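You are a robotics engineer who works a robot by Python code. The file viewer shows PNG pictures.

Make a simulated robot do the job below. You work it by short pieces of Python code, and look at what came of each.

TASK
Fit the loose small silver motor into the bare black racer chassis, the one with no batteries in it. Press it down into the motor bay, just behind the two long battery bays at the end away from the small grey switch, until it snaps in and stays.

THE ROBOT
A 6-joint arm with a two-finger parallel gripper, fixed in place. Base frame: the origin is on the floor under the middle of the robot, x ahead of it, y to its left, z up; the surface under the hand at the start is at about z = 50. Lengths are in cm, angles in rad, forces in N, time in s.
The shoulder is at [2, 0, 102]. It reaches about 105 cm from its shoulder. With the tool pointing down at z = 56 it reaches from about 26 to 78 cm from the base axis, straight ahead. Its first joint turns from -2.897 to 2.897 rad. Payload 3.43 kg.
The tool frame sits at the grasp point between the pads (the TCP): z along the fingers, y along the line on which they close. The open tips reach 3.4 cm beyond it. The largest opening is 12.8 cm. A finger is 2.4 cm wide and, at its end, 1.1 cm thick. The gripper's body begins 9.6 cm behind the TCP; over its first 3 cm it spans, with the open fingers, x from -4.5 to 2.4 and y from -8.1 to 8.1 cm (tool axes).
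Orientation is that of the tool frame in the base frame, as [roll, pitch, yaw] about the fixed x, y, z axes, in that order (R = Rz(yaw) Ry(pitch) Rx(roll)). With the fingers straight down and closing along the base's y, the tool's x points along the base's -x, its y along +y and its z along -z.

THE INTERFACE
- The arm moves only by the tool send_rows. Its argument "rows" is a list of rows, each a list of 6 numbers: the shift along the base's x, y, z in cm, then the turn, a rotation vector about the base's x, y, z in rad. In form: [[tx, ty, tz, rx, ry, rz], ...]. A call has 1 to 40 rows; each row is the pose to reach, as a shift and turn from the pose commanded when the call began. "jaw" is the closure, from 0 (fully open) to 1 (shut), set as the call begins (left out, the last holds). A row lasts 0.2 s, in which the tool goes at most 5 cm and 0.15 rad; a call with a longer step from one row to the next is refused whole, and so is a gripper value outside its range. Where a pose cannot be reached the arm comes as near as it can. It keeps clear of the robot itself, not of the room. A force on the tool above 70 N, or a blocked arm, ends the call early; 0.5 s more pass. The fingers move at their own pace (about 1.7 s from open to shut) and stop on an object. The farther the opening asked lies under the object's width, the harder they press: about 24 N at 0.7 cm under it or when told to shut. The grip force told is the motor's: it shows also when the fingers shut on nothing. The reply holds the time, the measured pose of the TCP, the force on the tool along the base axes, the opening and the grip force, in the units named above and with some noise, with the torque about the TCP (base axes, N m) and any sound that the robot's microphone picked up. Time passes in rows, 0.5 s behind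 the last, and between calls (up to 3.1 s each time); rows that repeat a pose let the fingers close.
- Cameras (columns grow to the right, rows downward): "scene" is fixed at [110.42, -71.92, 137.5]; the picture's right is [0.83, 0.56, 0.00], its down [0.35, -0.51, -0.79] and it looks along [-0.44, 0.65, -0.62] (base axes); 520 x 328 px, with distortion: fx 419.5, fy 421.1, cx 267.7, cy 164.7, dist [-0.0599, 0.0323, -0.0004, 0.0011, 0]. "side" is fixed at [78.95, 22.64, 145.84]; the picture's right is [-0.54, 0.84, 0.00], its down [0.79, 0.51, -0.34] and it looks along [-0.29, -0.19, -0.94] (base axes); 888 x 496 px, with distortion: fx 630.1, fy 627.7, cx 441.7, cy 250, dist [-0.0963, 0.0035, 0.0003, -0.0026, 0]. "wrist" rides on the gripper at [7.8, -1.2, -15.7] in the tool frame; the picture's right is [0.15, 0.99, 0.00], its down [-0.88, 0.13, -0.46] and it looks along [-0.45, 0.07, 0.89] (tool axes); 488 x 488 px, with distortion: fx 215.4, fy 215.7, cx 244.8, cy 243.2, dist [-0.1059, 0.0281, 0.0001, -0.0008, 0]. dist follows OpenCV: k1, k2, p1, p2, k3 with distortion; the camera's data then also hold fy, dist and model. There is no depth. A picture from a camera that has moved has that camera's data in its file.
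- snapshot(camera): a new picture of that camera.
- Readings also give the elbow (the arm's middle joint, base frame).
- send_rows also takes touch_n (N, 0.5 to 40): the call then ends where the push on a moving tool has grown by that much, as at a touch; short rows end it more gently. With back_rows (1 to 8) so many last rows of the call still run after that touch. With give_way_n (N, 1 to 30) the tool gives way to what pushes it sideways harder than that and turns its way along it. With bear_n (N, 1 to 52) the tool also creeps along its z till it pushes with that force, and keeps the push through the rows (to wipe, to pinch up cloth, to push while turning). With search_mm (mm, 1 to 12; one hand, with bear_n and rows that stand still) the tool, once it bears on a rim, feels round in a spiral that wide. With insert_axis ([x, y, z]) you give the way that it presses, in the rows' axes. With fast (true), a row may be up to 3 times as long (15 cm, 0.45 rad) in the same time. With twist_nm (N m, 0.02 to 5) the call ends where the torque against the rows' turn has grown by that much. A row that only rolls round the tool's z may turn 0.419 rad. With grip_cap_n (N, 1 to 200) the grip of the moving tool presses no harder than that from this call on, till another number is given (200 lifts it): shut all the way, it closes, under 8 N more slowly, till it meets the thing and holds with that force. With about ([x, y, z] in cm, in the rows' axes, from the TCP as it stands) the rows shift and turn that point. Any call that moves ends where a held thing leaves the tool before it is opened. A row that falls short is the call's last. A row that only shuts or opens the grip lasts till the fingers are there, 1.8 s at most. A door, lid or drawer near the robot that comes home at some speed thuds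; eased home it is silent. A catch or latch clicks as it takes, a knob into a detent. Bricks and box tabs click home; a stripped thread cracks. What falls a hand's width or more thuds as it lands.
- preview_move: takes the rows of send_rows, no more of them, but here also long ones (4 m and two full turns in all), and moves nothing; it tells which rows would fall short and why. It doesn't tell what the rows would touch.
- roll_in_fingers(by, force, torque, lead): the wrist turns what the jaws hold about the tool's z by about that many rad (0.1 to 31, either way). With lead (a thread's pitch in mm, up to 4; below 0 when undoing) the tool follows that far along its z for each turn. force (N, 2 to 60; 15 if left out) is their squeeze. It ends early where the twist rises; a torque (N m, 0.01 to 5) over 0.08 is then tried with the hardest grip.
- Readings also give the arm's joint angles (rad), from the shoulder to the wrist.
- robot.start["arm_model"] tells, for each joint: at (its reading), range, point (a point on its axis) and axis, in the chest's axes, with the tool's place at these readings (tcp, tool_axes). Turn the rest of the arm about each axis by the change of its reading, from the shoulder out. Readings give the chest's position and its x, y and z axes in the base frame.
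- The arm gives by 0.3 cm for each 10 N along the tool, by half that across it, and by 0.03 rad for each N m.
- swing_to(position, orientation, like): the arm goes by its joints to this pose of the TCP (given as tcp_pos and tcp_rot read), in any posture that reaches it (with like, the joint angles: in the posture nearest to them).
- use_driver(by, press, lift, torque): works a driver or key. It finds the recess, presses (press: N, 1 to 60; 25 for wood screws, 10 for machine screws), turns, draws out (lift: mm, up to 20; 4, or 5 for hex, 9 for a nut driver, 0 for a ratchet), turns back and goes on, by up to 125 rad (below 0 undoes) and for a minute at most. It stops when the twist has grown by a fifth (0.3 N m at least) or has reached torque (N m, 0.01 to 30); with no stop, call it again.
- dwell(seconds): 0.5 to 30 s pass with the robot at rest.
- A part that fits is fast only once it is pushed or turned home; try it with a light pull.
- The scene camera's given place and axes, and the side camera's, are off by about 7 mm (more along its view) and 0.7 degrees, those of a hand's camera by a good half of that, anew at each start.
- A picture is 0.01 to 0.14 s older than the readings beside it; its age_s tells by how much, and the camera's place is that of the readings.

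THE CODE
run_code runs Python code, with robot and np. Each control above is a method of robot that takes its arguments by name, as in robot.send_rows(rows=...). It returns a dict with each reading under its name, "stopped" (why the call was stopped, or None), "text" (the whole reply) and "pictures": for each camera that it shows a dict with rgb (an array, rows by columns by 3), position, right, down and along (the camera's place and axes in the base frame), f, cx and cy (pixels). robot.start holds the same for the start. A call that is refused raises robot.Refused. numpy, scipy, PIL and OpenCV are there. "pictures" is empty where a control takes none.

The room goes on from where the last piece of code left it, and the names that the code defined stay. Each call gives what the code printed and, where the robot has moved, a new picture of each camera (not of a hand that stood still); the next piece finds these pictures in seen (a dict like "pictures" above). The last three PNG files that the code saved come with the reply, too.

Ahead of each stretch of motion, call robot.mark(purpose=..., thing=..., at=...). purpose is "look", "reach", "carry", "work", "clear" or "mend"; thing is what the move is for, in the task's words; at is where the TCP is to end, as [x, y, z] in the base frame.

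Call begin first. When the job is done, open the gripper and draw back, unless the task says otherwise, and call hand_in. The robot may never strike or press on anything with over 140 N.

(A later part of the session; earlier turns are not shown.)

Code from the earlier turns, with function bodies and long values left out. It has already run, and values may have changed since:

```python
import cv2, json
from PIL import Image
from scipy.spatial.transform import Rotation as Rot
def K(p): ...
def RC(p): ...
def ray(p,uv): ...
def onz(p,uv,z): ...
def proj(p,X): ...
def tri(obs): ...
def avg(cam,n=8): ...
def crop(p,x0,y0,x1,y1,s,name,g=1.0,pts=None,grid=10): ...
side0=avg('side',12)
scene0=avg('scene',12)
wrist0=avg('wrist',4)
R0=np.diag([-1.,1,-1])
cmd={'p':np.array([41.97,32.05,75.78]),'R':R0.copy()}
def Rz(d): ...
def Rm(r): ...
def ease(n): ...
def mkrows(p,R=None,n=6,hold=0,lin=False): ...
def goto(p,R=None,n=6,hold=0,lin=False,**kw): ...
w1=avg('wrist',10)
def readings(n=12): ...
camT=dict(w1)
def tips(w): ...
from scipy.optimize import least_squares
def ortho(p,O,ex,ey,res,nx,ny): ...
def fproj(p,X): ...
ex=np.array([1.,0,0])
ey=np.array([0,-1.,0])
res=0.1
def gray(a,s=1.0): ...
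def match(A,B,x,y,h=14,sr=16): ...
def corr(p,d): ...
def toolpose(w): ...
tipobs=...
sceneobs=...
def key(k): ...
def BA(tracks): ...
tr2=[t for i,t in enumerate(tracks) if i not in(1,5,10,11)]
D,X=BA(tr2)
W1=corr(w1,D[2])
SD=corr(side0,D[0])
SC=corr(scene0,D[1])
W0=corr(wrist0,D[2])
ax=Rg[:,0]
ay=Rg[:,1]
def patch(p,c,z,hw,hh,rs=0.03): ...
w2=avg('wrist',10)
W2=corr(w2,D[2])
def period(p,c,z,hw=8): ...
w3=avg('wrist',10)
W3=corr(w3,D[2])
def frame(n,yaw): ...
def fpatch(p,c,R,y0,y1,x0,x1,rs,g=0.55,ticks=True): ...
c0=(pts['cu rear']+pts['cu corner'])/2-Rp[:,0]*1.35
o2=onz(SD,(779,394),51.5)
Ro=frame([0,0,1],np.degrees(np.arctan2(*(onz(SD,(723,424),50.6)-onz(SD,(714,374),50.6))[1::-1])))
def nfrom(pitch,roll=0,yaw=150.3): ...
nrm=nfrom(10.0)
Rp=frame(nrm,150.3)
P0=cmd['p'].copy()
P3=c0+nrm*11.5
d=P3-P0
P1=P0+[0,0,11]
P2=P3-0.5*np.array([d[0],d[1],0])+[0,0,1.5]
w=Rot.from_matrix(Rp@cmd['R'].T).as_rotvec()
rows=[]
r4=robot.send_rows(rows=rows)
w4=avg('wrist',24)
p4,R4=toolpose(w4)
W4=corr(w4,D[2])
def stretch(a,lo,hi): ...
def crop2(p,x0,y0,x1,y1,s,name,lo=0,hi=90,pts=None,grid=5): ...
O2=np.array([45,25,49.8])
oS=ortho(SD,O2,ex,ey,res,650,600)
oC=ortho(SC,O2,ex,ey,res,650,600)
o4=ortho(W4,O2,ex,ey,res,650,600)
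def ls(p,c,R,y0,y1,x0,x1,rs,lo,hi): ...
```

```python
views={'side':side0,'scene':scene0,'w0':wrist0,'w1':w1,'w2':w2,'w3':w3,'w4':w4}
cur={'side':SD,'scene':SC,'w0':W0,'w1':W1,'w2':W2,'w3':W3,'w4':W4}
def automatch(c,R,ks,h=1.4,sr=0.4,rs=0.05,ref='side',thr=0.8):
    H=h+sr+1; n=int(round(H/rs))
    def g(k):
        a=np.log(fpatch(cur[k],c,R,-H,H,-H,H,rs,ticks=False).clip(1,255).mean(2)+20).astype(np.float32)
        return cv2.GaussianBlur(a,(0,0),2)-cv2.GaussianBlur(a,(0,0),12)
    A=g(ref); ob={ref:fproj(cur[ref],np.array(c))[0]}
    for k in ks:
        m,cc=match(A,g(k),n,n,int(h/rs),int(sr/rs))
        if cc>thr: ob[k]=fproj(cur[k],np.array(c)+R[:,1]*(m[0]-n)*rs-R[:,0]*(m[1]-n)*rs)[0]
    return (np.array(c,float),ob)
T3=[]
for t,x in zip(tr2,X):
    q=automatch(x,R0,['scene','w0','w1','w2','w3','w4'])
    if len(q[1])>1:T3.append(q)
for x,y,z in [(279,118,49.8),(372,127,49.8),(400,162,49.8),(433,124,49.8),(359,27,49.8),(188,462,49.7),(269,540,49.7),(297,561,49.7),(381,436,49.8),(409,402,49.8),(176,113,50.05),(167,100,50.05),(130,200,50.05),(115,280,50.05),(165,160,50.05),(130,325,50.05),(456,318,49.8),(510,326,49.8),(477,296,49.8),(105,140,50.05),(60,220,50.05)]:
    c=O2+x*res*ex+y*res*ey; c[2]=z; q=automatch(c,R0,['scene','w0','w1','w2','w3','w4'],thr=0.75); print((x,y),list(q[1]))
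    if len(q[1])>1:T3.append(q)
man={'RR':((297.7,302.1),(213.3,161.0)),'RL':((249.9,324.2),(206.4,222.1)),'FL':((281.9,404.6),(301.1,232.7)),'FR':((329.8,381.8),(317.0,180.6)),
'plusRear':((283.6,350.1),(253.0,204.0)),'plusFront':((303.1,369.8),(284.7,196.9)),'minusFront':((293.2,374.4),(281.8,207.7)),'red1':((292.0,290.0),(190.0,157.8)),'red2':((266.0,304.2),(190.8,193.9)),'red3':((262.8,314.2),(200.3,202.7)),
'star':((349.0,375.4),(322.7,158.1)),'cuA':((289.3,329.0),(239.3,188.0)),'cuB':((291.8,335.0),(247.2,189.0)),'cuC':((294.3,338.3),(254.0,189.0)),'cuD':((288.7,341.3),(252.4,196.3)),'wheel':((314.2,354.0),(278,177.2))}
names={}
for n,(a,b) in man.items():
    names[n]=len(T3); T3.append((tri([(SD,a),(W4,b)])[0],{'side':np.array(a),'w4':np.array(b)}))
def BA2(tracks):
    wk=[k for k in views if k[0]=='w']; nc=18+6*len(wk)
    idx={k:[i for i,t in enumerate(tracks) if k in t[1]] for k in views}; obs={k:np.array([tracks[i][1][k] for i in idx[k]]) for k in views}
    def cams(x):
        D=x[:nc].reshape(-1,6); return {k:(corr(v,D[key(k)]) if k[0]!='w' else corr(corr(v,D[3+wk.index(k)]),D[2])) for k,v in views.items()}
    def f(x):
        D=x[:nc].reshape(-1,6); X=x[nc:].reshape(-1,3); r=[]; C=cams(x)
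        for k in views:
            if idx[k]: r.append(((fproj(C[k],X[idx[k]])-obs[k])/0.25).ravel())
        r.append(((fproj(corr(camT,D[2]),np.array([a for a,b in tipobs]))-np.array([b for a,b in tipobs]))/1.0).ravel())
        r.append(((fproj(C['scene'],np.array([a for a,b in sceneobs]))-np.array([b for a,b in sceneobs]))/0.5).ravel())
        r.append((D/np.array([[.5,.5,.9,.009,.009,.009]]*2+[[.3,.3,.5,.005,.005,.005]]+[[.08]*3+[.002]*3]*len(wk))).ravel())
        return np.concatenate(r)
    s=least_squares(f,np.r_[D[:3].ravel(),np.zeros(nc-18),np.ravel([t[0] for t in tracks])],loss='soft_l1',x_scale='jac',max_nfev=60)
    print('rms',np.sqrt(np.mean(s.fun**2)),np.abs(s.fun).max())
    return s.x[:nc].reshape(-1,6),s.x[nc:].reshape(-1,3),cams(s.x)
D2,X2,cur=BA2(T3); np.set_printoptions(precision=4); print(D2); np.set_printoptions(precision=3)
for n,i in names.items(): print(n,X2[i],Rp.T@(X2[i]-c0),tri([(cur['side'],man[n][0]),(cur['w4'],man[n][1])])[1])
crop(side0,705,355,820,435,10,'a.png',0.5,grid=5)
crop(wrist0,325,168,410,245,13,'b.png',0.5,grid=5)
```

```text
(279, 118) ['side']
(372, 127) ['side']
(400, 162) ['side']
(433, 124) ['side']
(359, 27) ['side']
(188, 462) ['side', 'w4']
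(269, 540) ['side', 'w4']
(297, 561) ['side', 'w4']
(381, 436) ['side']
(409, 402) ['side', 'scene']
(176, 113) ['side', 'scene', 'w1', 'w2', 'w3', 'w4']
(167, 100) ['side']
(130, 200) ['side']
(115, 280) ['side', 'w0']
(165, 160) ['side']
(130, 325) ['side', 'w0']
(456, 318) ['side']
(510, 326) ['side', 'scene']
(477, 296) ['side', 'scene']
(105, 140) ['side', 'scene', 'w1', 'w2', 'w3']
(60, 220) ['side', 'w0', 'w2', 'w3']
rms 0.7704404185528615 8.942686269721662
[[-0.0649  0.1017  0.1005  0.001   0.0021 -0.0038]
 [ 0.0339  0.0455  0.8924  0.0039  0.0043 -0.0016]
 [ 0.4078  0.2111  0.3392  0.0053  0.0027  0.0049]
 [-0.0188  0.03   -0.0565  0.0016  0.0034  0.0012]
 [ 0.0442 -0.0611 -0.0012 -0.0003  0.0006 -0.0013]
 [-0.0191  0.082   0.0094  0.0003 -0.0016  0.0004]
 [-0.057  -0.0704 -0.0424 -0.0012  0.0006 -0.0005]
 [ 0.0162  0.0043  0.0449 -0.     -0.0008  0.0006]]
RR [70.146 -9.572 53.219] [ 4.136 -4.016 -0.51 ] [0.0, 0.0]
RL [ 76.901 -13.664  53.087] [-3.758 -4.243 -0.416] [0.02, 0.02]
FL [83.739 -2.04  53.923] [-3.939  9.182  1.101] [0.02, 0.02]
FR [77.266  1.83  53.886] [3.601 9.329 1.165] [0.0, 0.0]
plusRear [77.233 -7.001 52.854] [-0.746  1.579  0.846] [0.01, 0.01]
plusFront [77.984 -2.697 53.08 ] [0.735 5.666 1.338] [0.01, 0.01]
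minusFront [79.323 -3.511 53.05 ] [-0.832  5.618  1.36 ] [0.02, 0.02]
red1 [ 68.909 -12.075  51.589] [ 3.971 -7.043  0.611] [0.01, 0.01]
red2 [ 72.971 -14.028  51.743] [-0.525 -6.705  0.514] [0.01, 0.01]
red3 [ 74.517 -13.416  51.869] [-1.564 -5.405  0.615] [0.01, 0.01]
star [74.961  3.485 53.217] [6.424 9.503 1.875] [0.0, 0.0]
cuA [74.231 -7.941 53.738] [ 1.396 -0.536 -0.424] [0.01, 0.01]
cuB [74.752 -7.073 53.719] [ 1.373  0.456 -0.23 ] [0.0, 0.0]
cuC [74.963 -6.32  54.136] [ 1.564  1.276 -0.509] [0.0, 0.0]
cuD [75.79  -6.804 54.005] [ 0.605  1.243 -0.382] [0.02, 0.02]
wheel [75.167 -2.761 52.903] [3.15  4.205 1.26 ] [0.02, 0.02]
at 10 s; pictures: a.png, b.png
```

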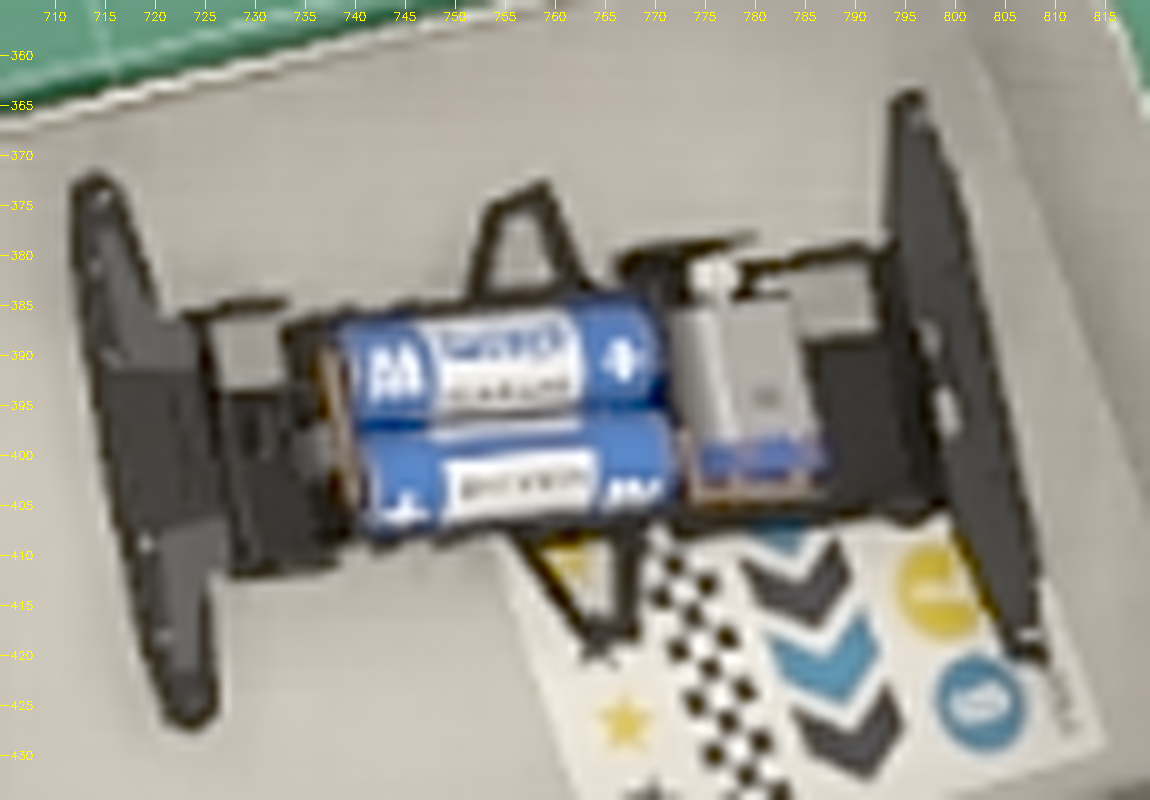

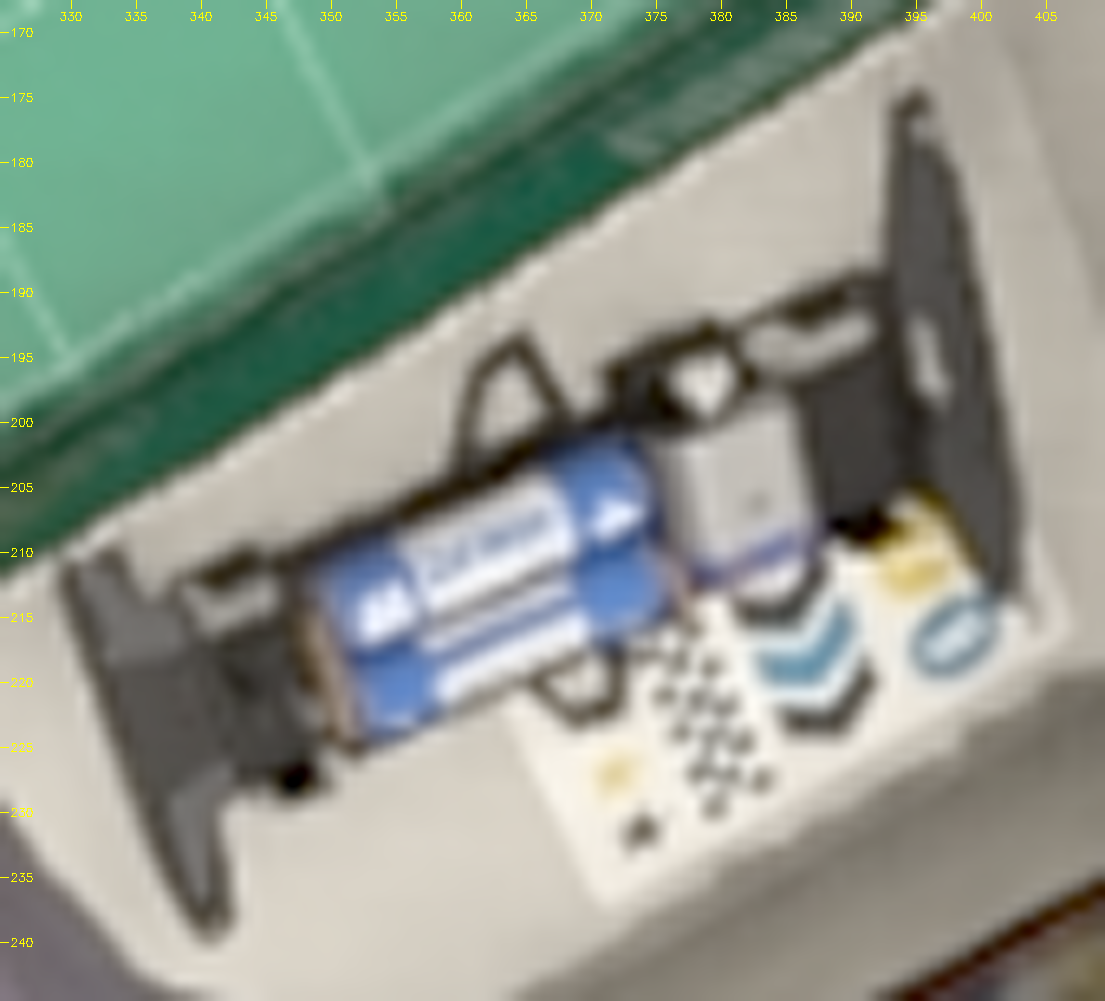

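```python
SD,SC,W0,W4=cur['side'],cur['scene'],cur['w0'],cur['w4']
for n,a,b in [('RLhole',(796.3,366.3),(395.7,177.2)),('RLtip',(795.3,363.8),(394.8,174.6)),('FRtip',(723.5,427),(340.8,239.6)),('star',(769.8,435.3),(373.8,231.4)),('ystar',(766.8,426.8),(371.8,227.0)),('hole',(781.2,394.1),(382.8,206.2)),('pinion',(775.8,381.8),(378.5,196.8)),('canRL',(783.3,384.3),(385,198.2)),('capR',(785.2,398.3),(387.2,208.2)),('sideL',(758.6,372.8),(364.4,193.4)),('slot',(798.3,392.3),(395.9,195.2)),('deckcorner',(792,387.8),(392,194))]:
    x,e=tri([(SD,a),(W0,b)]); print(n,x,Ro.T@(x-o2),e)
g=lambda n:X2[names[n]]
fw=(g('FL')+g('FR')-g('RL')-g('RR')); lt=(g('RR')-g('RL')+g('FR')-g('FL'))
for v in(fw,lt,(g('minusFront')-g('plusRear'))): print(np.degrees(np.arctan2(v[1],v[0])),np.degrees(np.arcsin(v[2]/np.linalg.norm(v))))
nc=nfrom(3.1,0.3,149.1); Rc=frame(nc,149.1)
cf=g('plusRear')+Rc[:,0]*0.75-Rc[:,1]*1.65
for n in names: print(n,Rc.T@(g(n)-cf))
rows_=[]
for h in(0,0.5,1.0):
    rows_.append(np.hstack([ls(p,cf+nc*h,Rc,-2.6,2.6,-2.6,2.6,0.0125,0,hi) for p,hi in((SD,70),(SC,60),(W4,90))]))
Image.fromarray(np.vstack(rows_)).save('a.png')
```

```text
RLhole [36.674 60.746 50.719] [-4.045 -4.217  0.781] [0.03, 0.03]
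RLtip [36.263 60.566 50.419] [-4.484 -4.314  1.081] [0.03, 0.03]
FRtip [51.248 54.553 50.593] [4.06  9.386 0.907] [0.01, 0.01]
star [48.413 61.553 50.042] [5.905 2.062 1.458] [0.01, 0.01]
ystar [47.503 60.616 50.079] [4.617 2.282 1.421] [0.01, 0.01]
hole [42.382 59.911 51.72 ] [ 0.068 -0.173 -0.22 ] [0.01, 0.01]
pinion [40.858 58.645 51.098] [-1.909 -0.051  0.402] [0.0, 0.0]
canRL [40.796 59.644 51.697] [-1.369 -0.894 -0.197] [0.03, 0.03]
capR [42.616 60.773 51.867] [ 0.766 -0.73  -0.367] [0.11, 0.11]
sideL [40.821 55.876 50.52 ] [-3.574  2.162  0.98 ] [0.02, 0.02]
slot [40.036 62.851 50.134] [-0.09  -3.931  1.366] [0.0, 0.0]
deckcorner [39.961 61.673 50.331] [-0.845 -3.024  1.169] [0.08, 0.08]
58.77535212004172 3.198033386280894
148.95555410405348 0.3521654572325156
59.09274826412382 2.7492000373835643
RR [ 4.013 -4.169 -0.655]
RL [-3.885 -4.216 -0.567]
FL [-3.779  9.295 -0.672]
FR [ 3.762  9.288 -0.596]
plusRear [-0.75  1.65  0.  ]
plusFront [0.818 5.735 0.004]
minusFront [-0.749  5.723  0.025]
red1 [ 3.781 -7.036  0.821]
red2 [-0.707 -6.616  0.666]
red3 [-1.718 -5.292  0.606]
star [6.587 9.487 0.1  ]
cuA [ 1.348 -0.647 -0.998]
cuB [ 1.346  0.362 -0.925]
cuC [ 1.555  1.138 -1.299]
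cuD [ 0.596  1.14  -1.173]
wheel [3.201 4.224 0.111]
at 10 s; pictures: a.png
```

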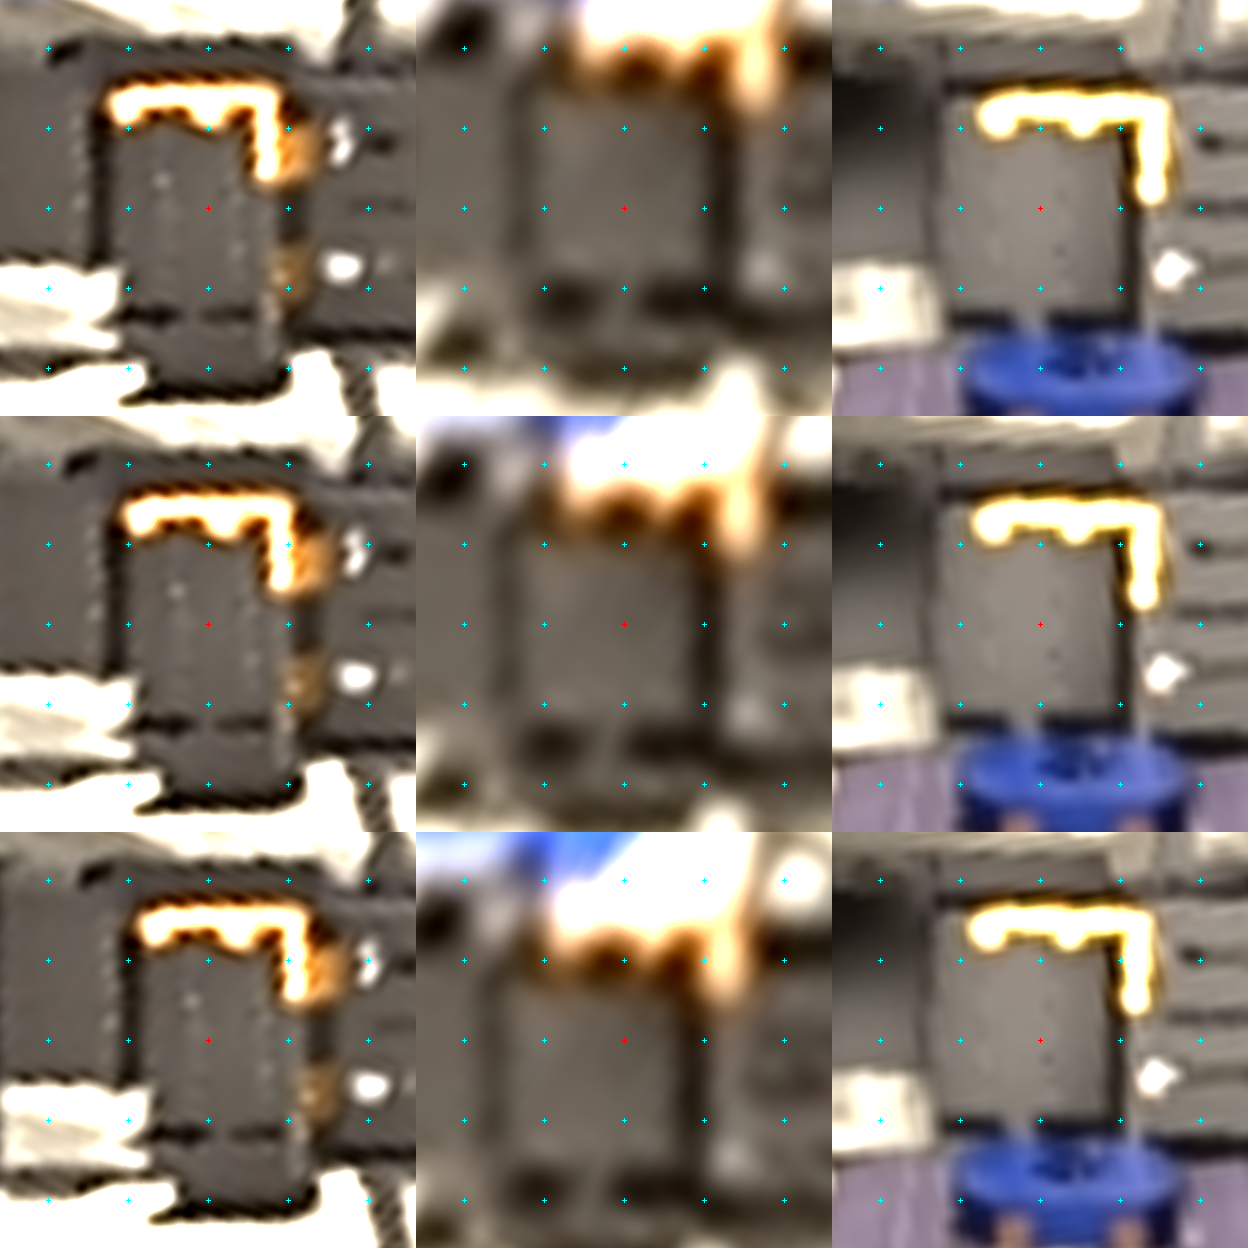

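```python
CT=corr(camT,D2[2]); print(CT['position'])
def toolpose2(W): Rt=RC(W).T@RC(CT); return W['position']-Rt@CT['position'],Rt
W3=cur['w3']; W1=cur['w1']; W2=cur['w2']
cm=np.array([56.25,6.05,0])+ax*2.8+ay*1.0
for p in(W1,W2,W3):
    q=period(p,cm,50.0); mz=p['position'][2]-(p['position'][2]-50)*0.5/q; print('mat z',mz)
pt,Rt=toolpose2(W3); print(pt,Rt[:,2])
print('hole tri',tri([(SD,(434.2,285.6)),(W1,(242.2,210.5)),(W2,(241.0,226.9))]))
def centroid(p,u,v,r=4,dark=True):
    a=p['rgbf'].mean(2)[int(v)-r+1:int(v)+r+1,int(u)-r:int(u)+r+1]; bg=np.median(a); w=np.clip((bg-a if dark else a-bg),0,None); w=np.clip(w-0.4*w.max(),0,None)
    j,i=np.mgrid[:a.shape[0],:a.shape[1]]; return np.array([(w*i).sum()/w.sum()+int(u)-r,(w*j).sum()/w.sum()+int(v)-r+1])
h3=centroid(w3,241,224);h4=centroid(w4,241,224);print(h3,h4)
ztop=mz+1.51
mp={n:Rt.T@(onz(W3,uv,ztop)-pt) for n,uv in(('hole',h3),('c1',(232.2,238.1)),('c2',(246.2,240.0)),('e1',(234.9,217.9)),('e2',(248.9,219.7)))}
print(mp)
mtop=np.array([(mp['c1'][0]+mp['c2'][0]+mp['e1'][0]+mp['e2'][0])/4+0.25,np.mean([v[1] for v in mp.values()]),mp['hole'][2]]); mbot=mtop+[0,0,1.51]; print('motor bottom centre in tool',mbot)
nc=nfrom(3.0,0.3,149.0); Rc=frame(nc,149.0)
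bayc=cf+Rc[:,0]*0.02-Rc[:,1]*0.13; print(bayc)
pt4,Rt4=toolpose2(W4); print(pt4,cmd['p'],Rot.from_matrix(Rt4@cmd['R'].T).as_rotvec())
tgt=bayc+nc*1.75-Rc@mbot; print(tgt)
robot.mark(purpose='carry',thing='small silver motor',at=[float(x) for x in tgt])
r5=goto(tgt-0.5*(pt4-cmd['p']),Rc,8)
w5=avg('wrist',24); scene5=avg('scene',16); W5=corr(w5,D2[2]); print(toolpose2(W5))
crop(w5,180,165,350,275,7,'a.png',0.5)
crop(scene5,270,215,330,270,16,'b.png',0.5,grid=5)
```

```text
[  7.562  -0.716 -15.494]
mat z 49.99999999999973
mat z 49.99999999999979
mat z 49.99214497661616
[56.312  6.085 54.11 ] [-0.001  0.004 -1.   ]
hole tri (array([56.238,  6.13 , 51.422]), [0.0, 0.01, 0.01])
[241.553 224.827] [241.255 225.114]
{'hole': array([0.094, 0.038, 2.608]), 'c1': array([-1.361, -0.635,  2.601]), 'c2': array([-1.358,  0.69 ,  2.604]), 'e1': array([ 0.664, -0.646,  2.609]), 'e2': array([0.684, 0.618, 2.612])}
motor bottom centre in tool [-0.093  0.013  4.118]
[75.659 -8.13  52.762]
[74.766 -9.773 64.837] [74.753 -9.844 64.739] [-0.004 -0.001 -0.001]
[75.441 -8.373 58.622]
time: 11.6
tcp_pos: [75.53, -8.44, 58.62]
tcp_rot: [3.093, -0.003, 2.598]
contact_force: [0.4, 0.0, 1.1]
ft_torque: [-0.02, 0.04, 0.0]
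gripper_width: 1.9
grip_force: 18.5
joint angles: [0.129, 1.365, 0.0, 0.89, 0.061, 0.871, 0.375]
elbow: [41.57, -5.29, 106.1]
joints allow a turn about the tool's z of: [2.618, -3.316]
chest position: [0.07, -0.11, 101.86]
chest axes: [[1.0, 0.0, -0.0006], [0.0, 1.0, 0.0], [0.0006, 0.0, 1.0]]
(array([75.49 , -8.441, 58.657]), array([[-0.855,  0.518,  0.022],
       [ 0.519,  0.854,  0.044],
       [ 0.004,  0.049, -0.999]]))
at 12 s; pictures: scene, wrist, side, a.png, b.png
```

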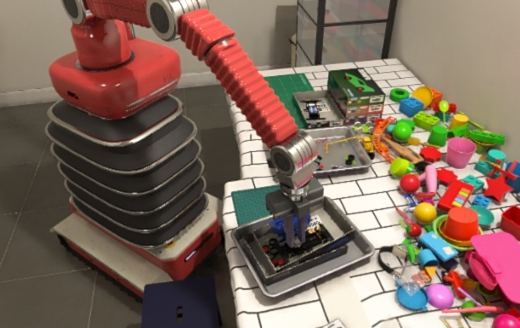

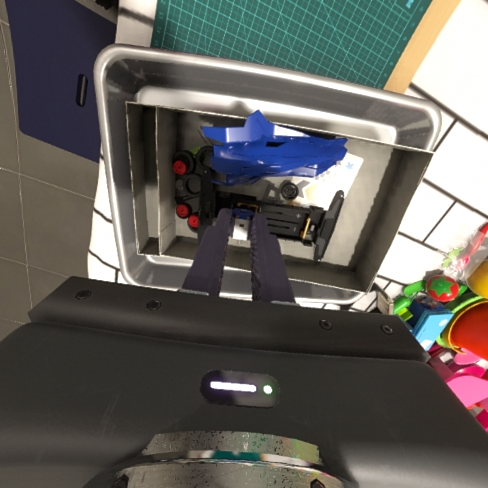

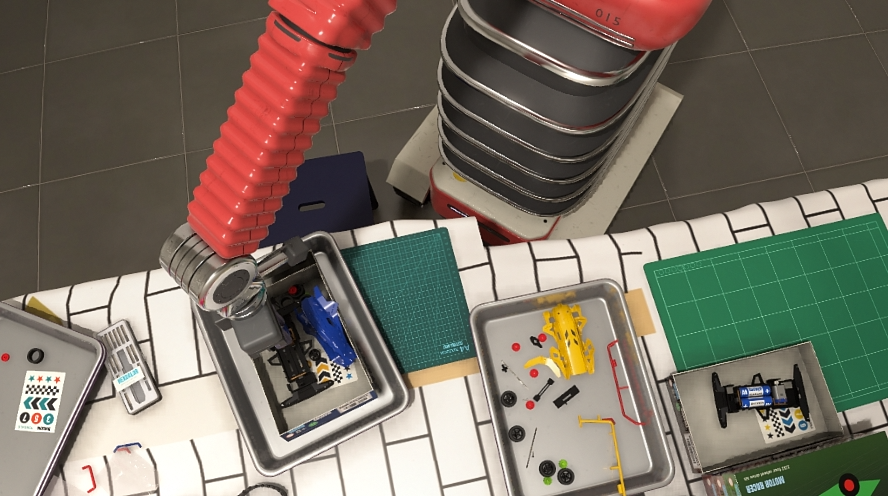

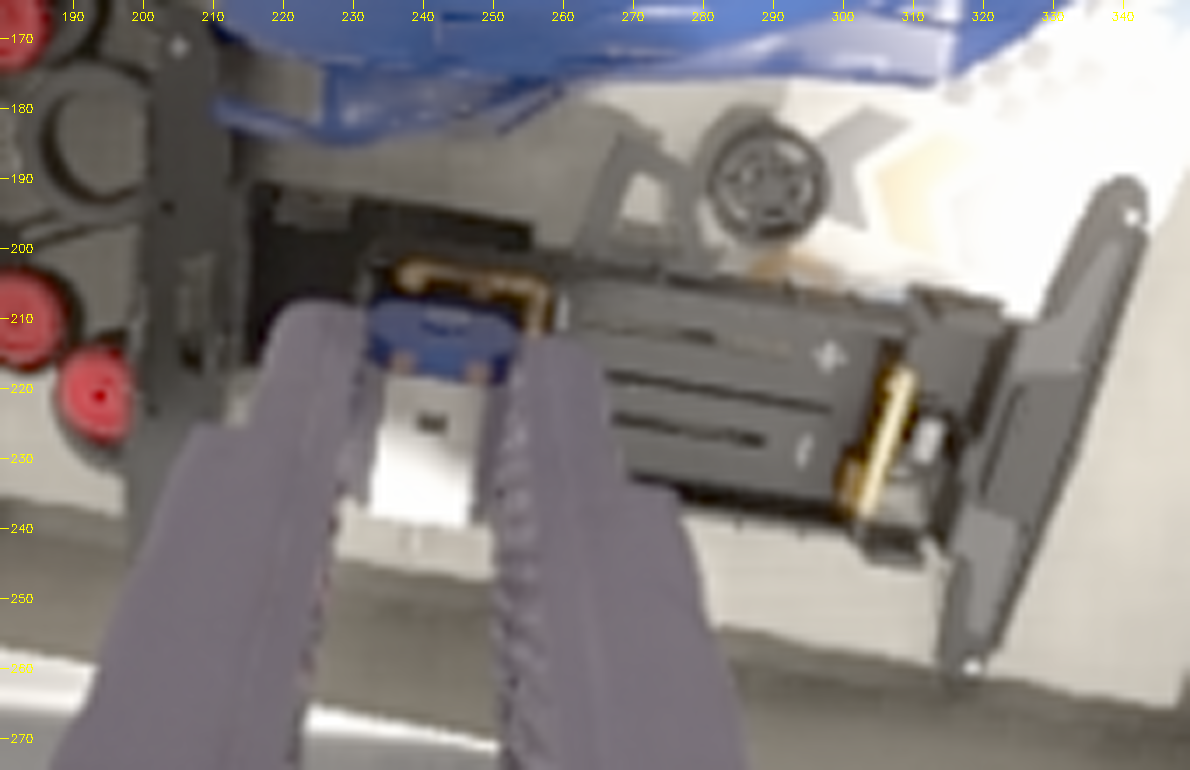

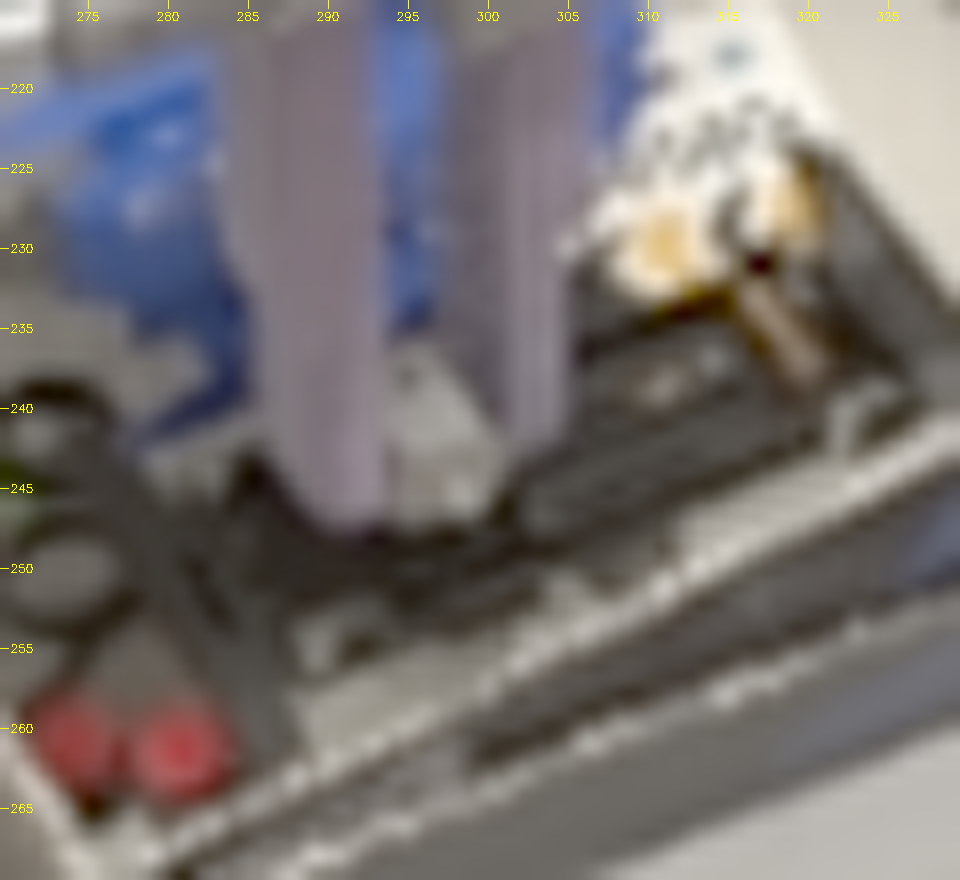

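```python
m5={'RR':(205.1,171.0),'FL':(318.5,259.7),'FR':(341.3,195.4),'plusFront':(297.7,215.0),'minusFront':(294.4,228.6),'red3':(193.7,221.0),'cuA':(238.4,204.3),'cuB':(248.8,205.8),'cuC':(257.2,205.9),'wheel':(289.3,190.5)}
for n,uv in m5.items(): print(n,fproj(W5,g(n))[0]-uv)
for n in('red1','red2','star'): print(n,fproj(W5,g(n))[0])
crop2(w5,220,190,272,245,18,'a.png',0,130)
crop(w5,165,150,225,235,12,'b.png',0.6,grid=5)
crop(w5,280,150,370,270,9,'c.png',1.0,grid=5)
```

```text
RR [ 0.206 -0.829]
FL [ 0.921 -0.604]
FR [-0.017 -1.089]
plusFront [ 0.721 -0.443]
minusFront [ 0.251 -0.607]
red3 [-0.051 -0.818]
cuA [ 0.259 -0.687]
cuB [ 0.058 -0.923]
cuC [-0.045 -0.758]
wheel [ 0.255 -0.65 ]
red1 [179.395 166.424]
red2 [182.034 209.696]
star [349.518 164.775]
at 12 s; pictures: a.png, b.png, c.png
```

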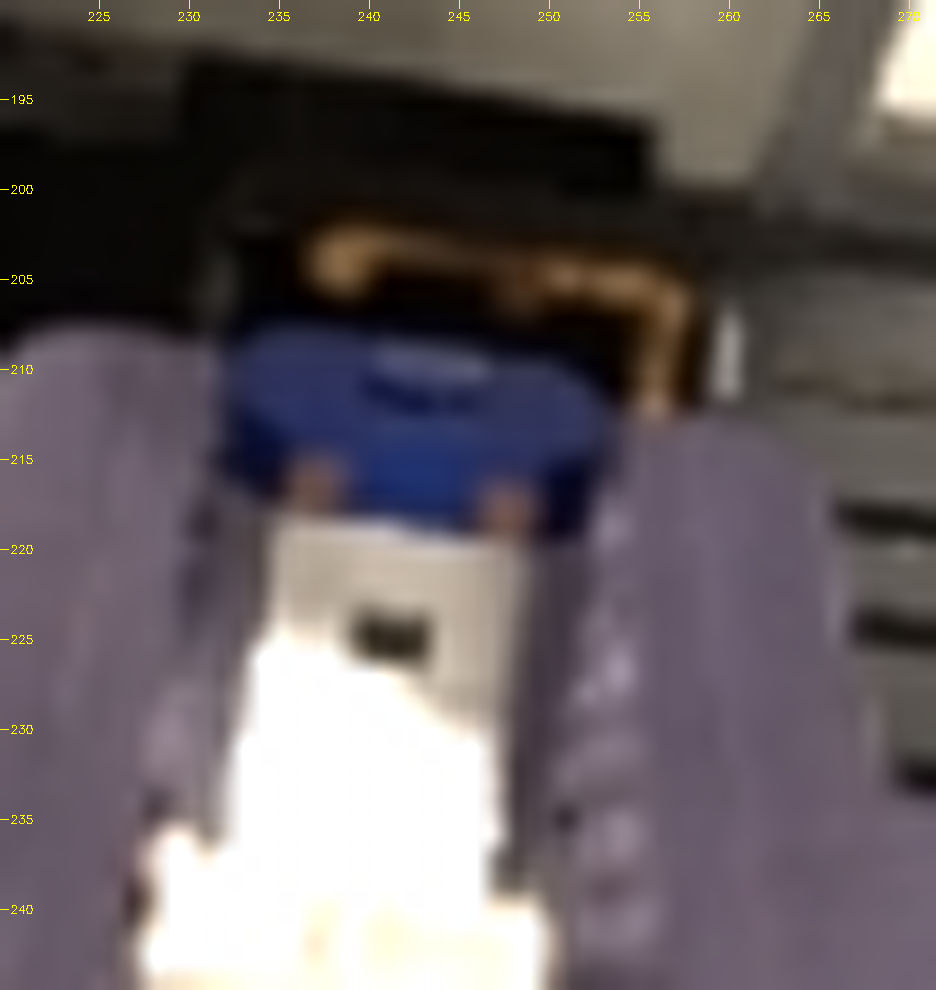

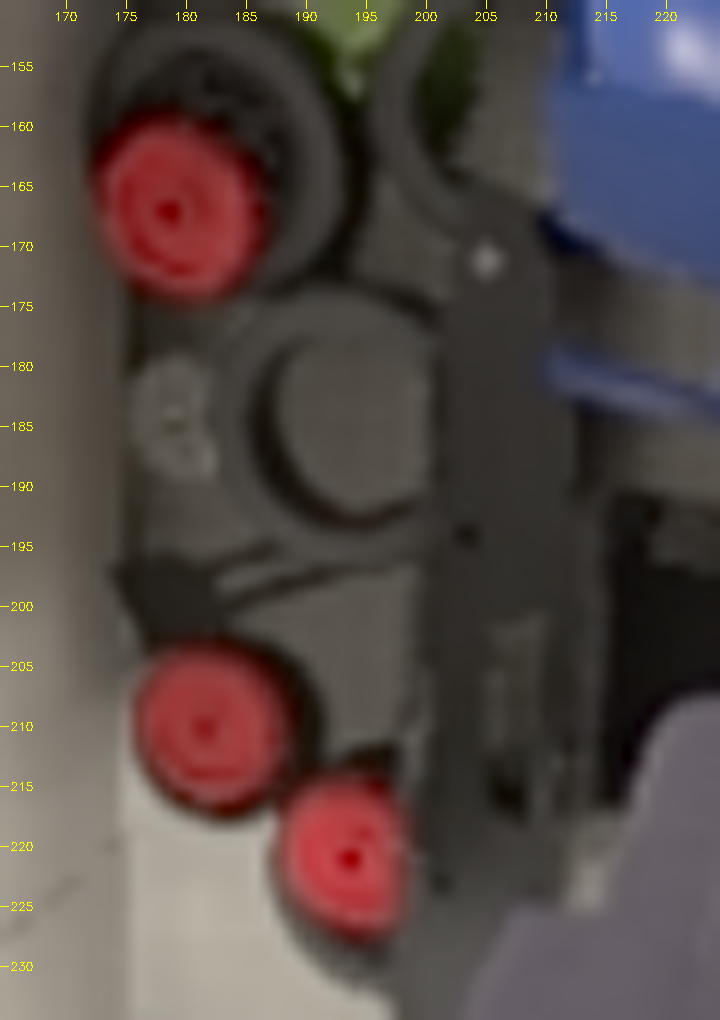

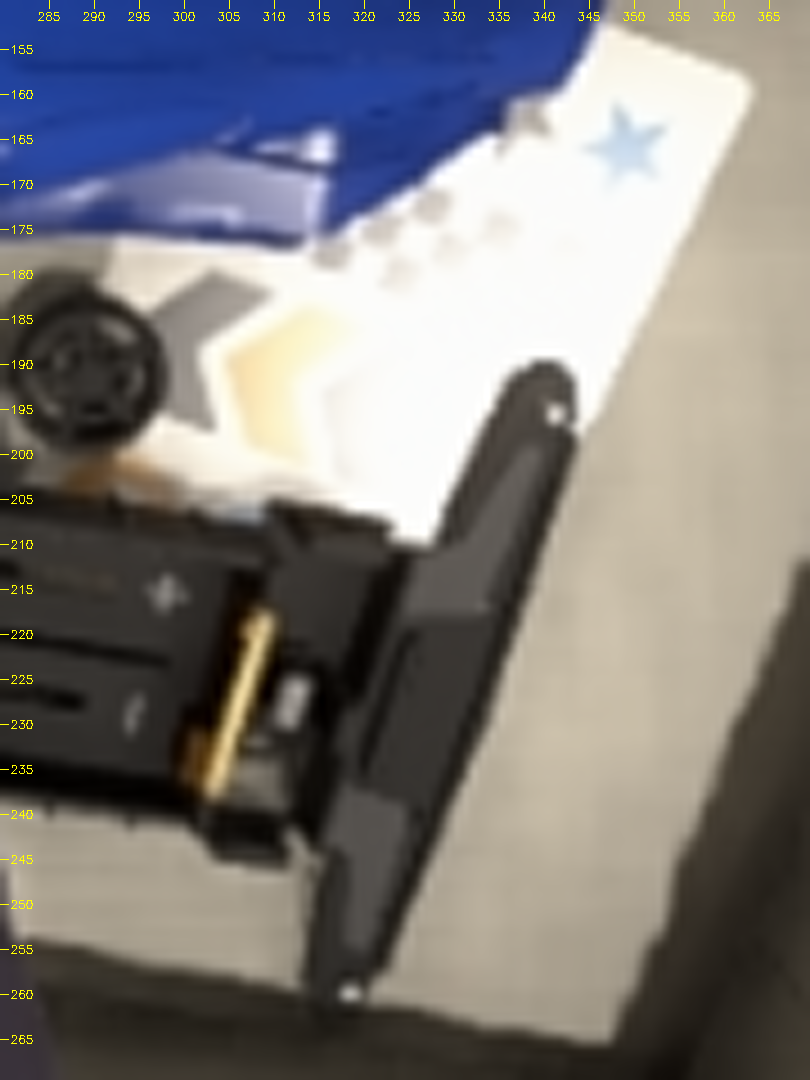

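```python
m5.update({'red1':(178.6,167.1),'red2':(181.5,210.2),'star':(349.1,165.8),'plusFront':(298.0,215.4),'FL':(318.4,259.9),'minusFront':(294.5,228.8)})
def register(W,m):
    Xs=np.array([g(n) for n in m]); U=np.array(list(m.values()))
    s=least_squares(lambda d:np.r_[((fproj(corr(W,d),Xs)-U)/0.25).ravel(),d/np.array([.1]*3+[.003]*3)],np.zeros(6),loss='soft_l1')
    Wn=corr(W,s.x); print('reg',s.x,np.abs(fproj(Wn,Xs)-U).mean()); return Wn
W5r=register(W5,m5); pt5,Rt5=toolpose2(W5r)
h5=centroid(w5,241,224); print(h5)
o_,d_=ray(CT,h5); hT=o_+d_*(mp['hole'][2]-o_[2])/d_[2]; print(hT-mp['hole']); mb=mbot+(hT-mp['hole'])
off=Rc.T@(pt5+Rt5@mb-bayc); print('motor bottom in bay frame',off,'rot',np.degrees(Rot.from_matrix(Rc.T@Rt5).as_rotvec()))
print('hole: scene/wrist',Rc.T@(tri([(SC,(294.8,238.0)),(W5r,h5)])[0]-bayc),Rc.T@(pt5+Rt5@hT-bayc),fproj(SC,pt5+Rt5@hT))
th=np.radians(np.r_[-48:49:12]); prof=np.r_[np.c_[np.cos(th),np.sin(th)],-np.c_[np.cos(th),np.sin(th)]]*1.005
ring=lambda x:np.c_[np.full(len(prof),x),prof]+mb-[0,0,0.755]
crop2(w5,220,190,272,245,18,'a.png',0,130,pts=fproj(CT,np.r_[ring(1.25),ring(-1.25)]))
crop2(scene5,282,228,312,258,30,'b.png',0,150,pts=fproj(SC,pt5+np.r_[ring(-1.25),[hT]]@Rt5.T))
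```

```text
reg [-0.022 -0.071  0.006 -0.    -0.002  0.001] 0.16034188843892466
[241.41  225.007]
[-0.019 -0.01   0.   ]
motor bottom in bay frame [-0.032 -0.039 -1.744] rot [ 0.074 -0.05   0.124]
hole: scene/wrist [ 0.252 -0.03  -3.478] [ 0.156 -0.012 -3.254] [[295.081 238.8  ]]
at 12 s; pictures: a.png, b.png
```

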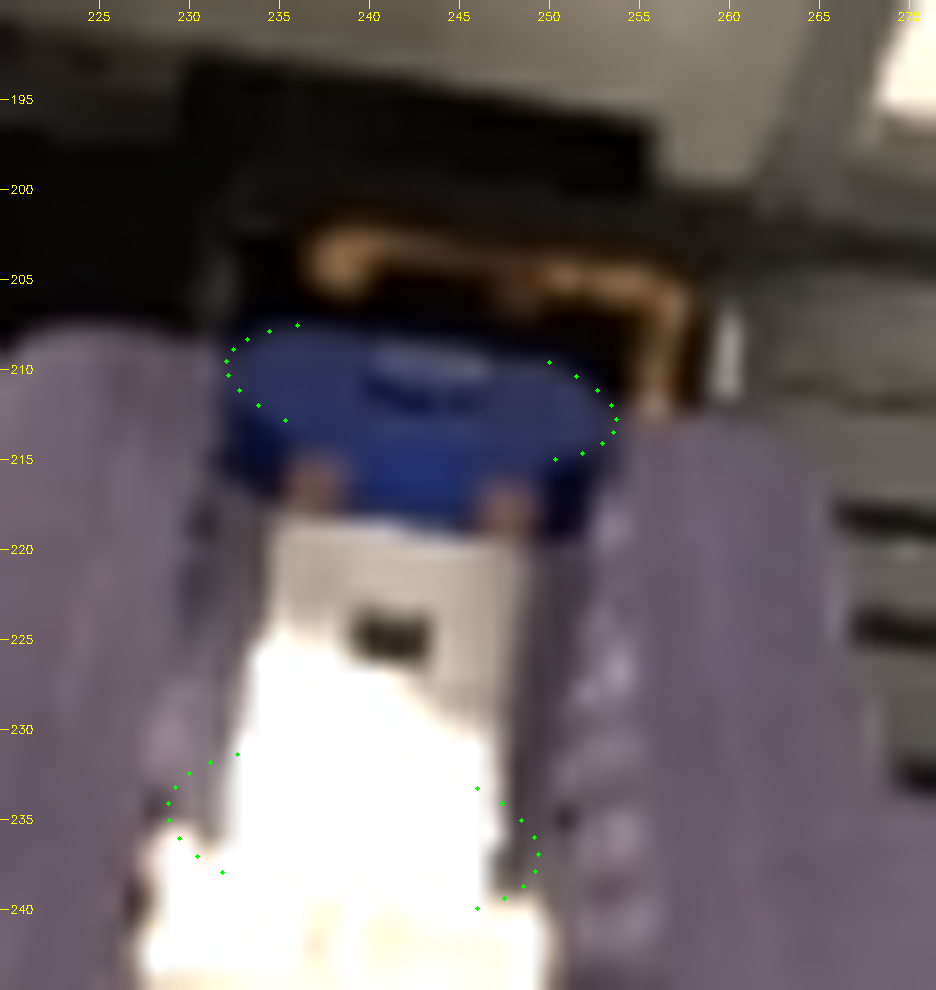

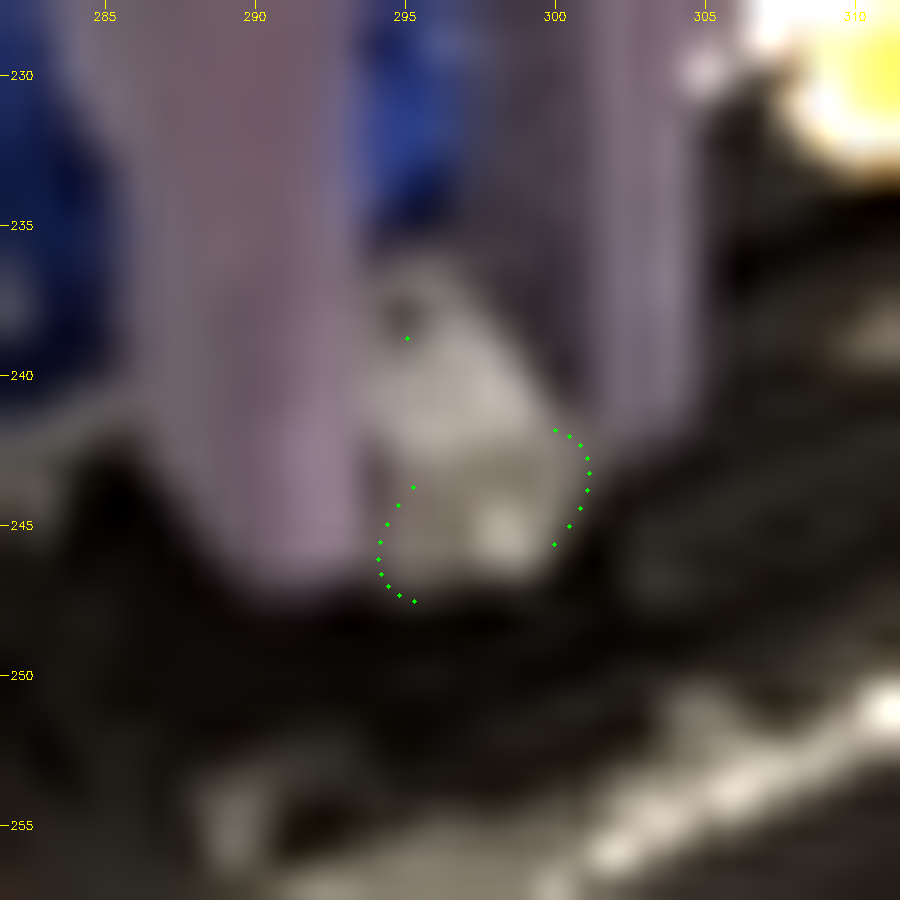

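```python
print({n:fproj(SC,g(n))[0] for n in('star','plusRear','plusFront','red2','red3')})
end=cmd['p']+Rc@np.array([0.01,0.035,1.75])
robot.mark(purpose='carry',thing='small silver motor',at=[float(x) for x in end])
zs=np.r_[0.15,0.35,np.arange(0.45,1.76,0.08)]
rows=[[float(x) for x in Rc@np.array([0.01,0.035,z])]+[0,0,0] for z in zs]
pc=cmd['p'].copy()
r6=robot.send_rows(rows=rows,touch_n=3.0); print(r6['text'])
w6=avg('wrist',24); scene6=avg('scene',16); side6=avg('side',8); W6=corr(w6,D2[2]); pt6,Rt6=toolpose2(W6)
print('motor bottom',Rc.T@(pt6+Rt6@mb-bayc),centroid(w6,241,224))
crop(w6,170,160,360,280,6,'a.png',0.5,pts=[fproj(W6,g(n))[0] for n in m5])
crop2(w6,220,190,272,245,18,'b.png',0,130,pts=fproj(CT,np.r_[ring(1.25),ring(-1.25)]))
crop(scene6,270,215,330,270,16,'c.png',0.5,grid=5)
```

```text
{'star': array([315.081, 218.148]), 'plusRear': array([302.962, 246.96 ]), 'plusFront': array([313.687, 237.132]), 'red2': array([274.284, 260.399]), 'red3': array([280.706, 261.19 ])}
time: 14.9
tcp_pos: [75.44, -8.39, 57.52]
tcp_rot: [3.093, -0.004, 2.598]
contact_force: [-0.1, 0.2, 1.1]
ft_torque: [0.05, 0.01, -0.02]
gripper_width: 1.9
grip_force: 19.2
joint angles: [0.129, 1.393, 0.0, 0.862, 0.063, 0.871, 0.375]
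elbow: [41.54, -4.98, 105.1]
joints allow a turn about the tool's z of: [2.618, -3.316]
chest position: [0.07, -0.11, 101.86]
chest axes: [[1.0, 0.0, -0.0005], [0.0, 1.0, 0.0], [0.0005, 0.0, 1.0]]
stopped in row 14: the force on the tool changed by as much as was asked; the commanded pose now lies on the row's line, as far along as the tool got
motor bottom [-0.139  0.05  -0.673] [241.367 225.038]
at 15 s; pictures: scene, wrist, side, a.png, b.png, c.png
```

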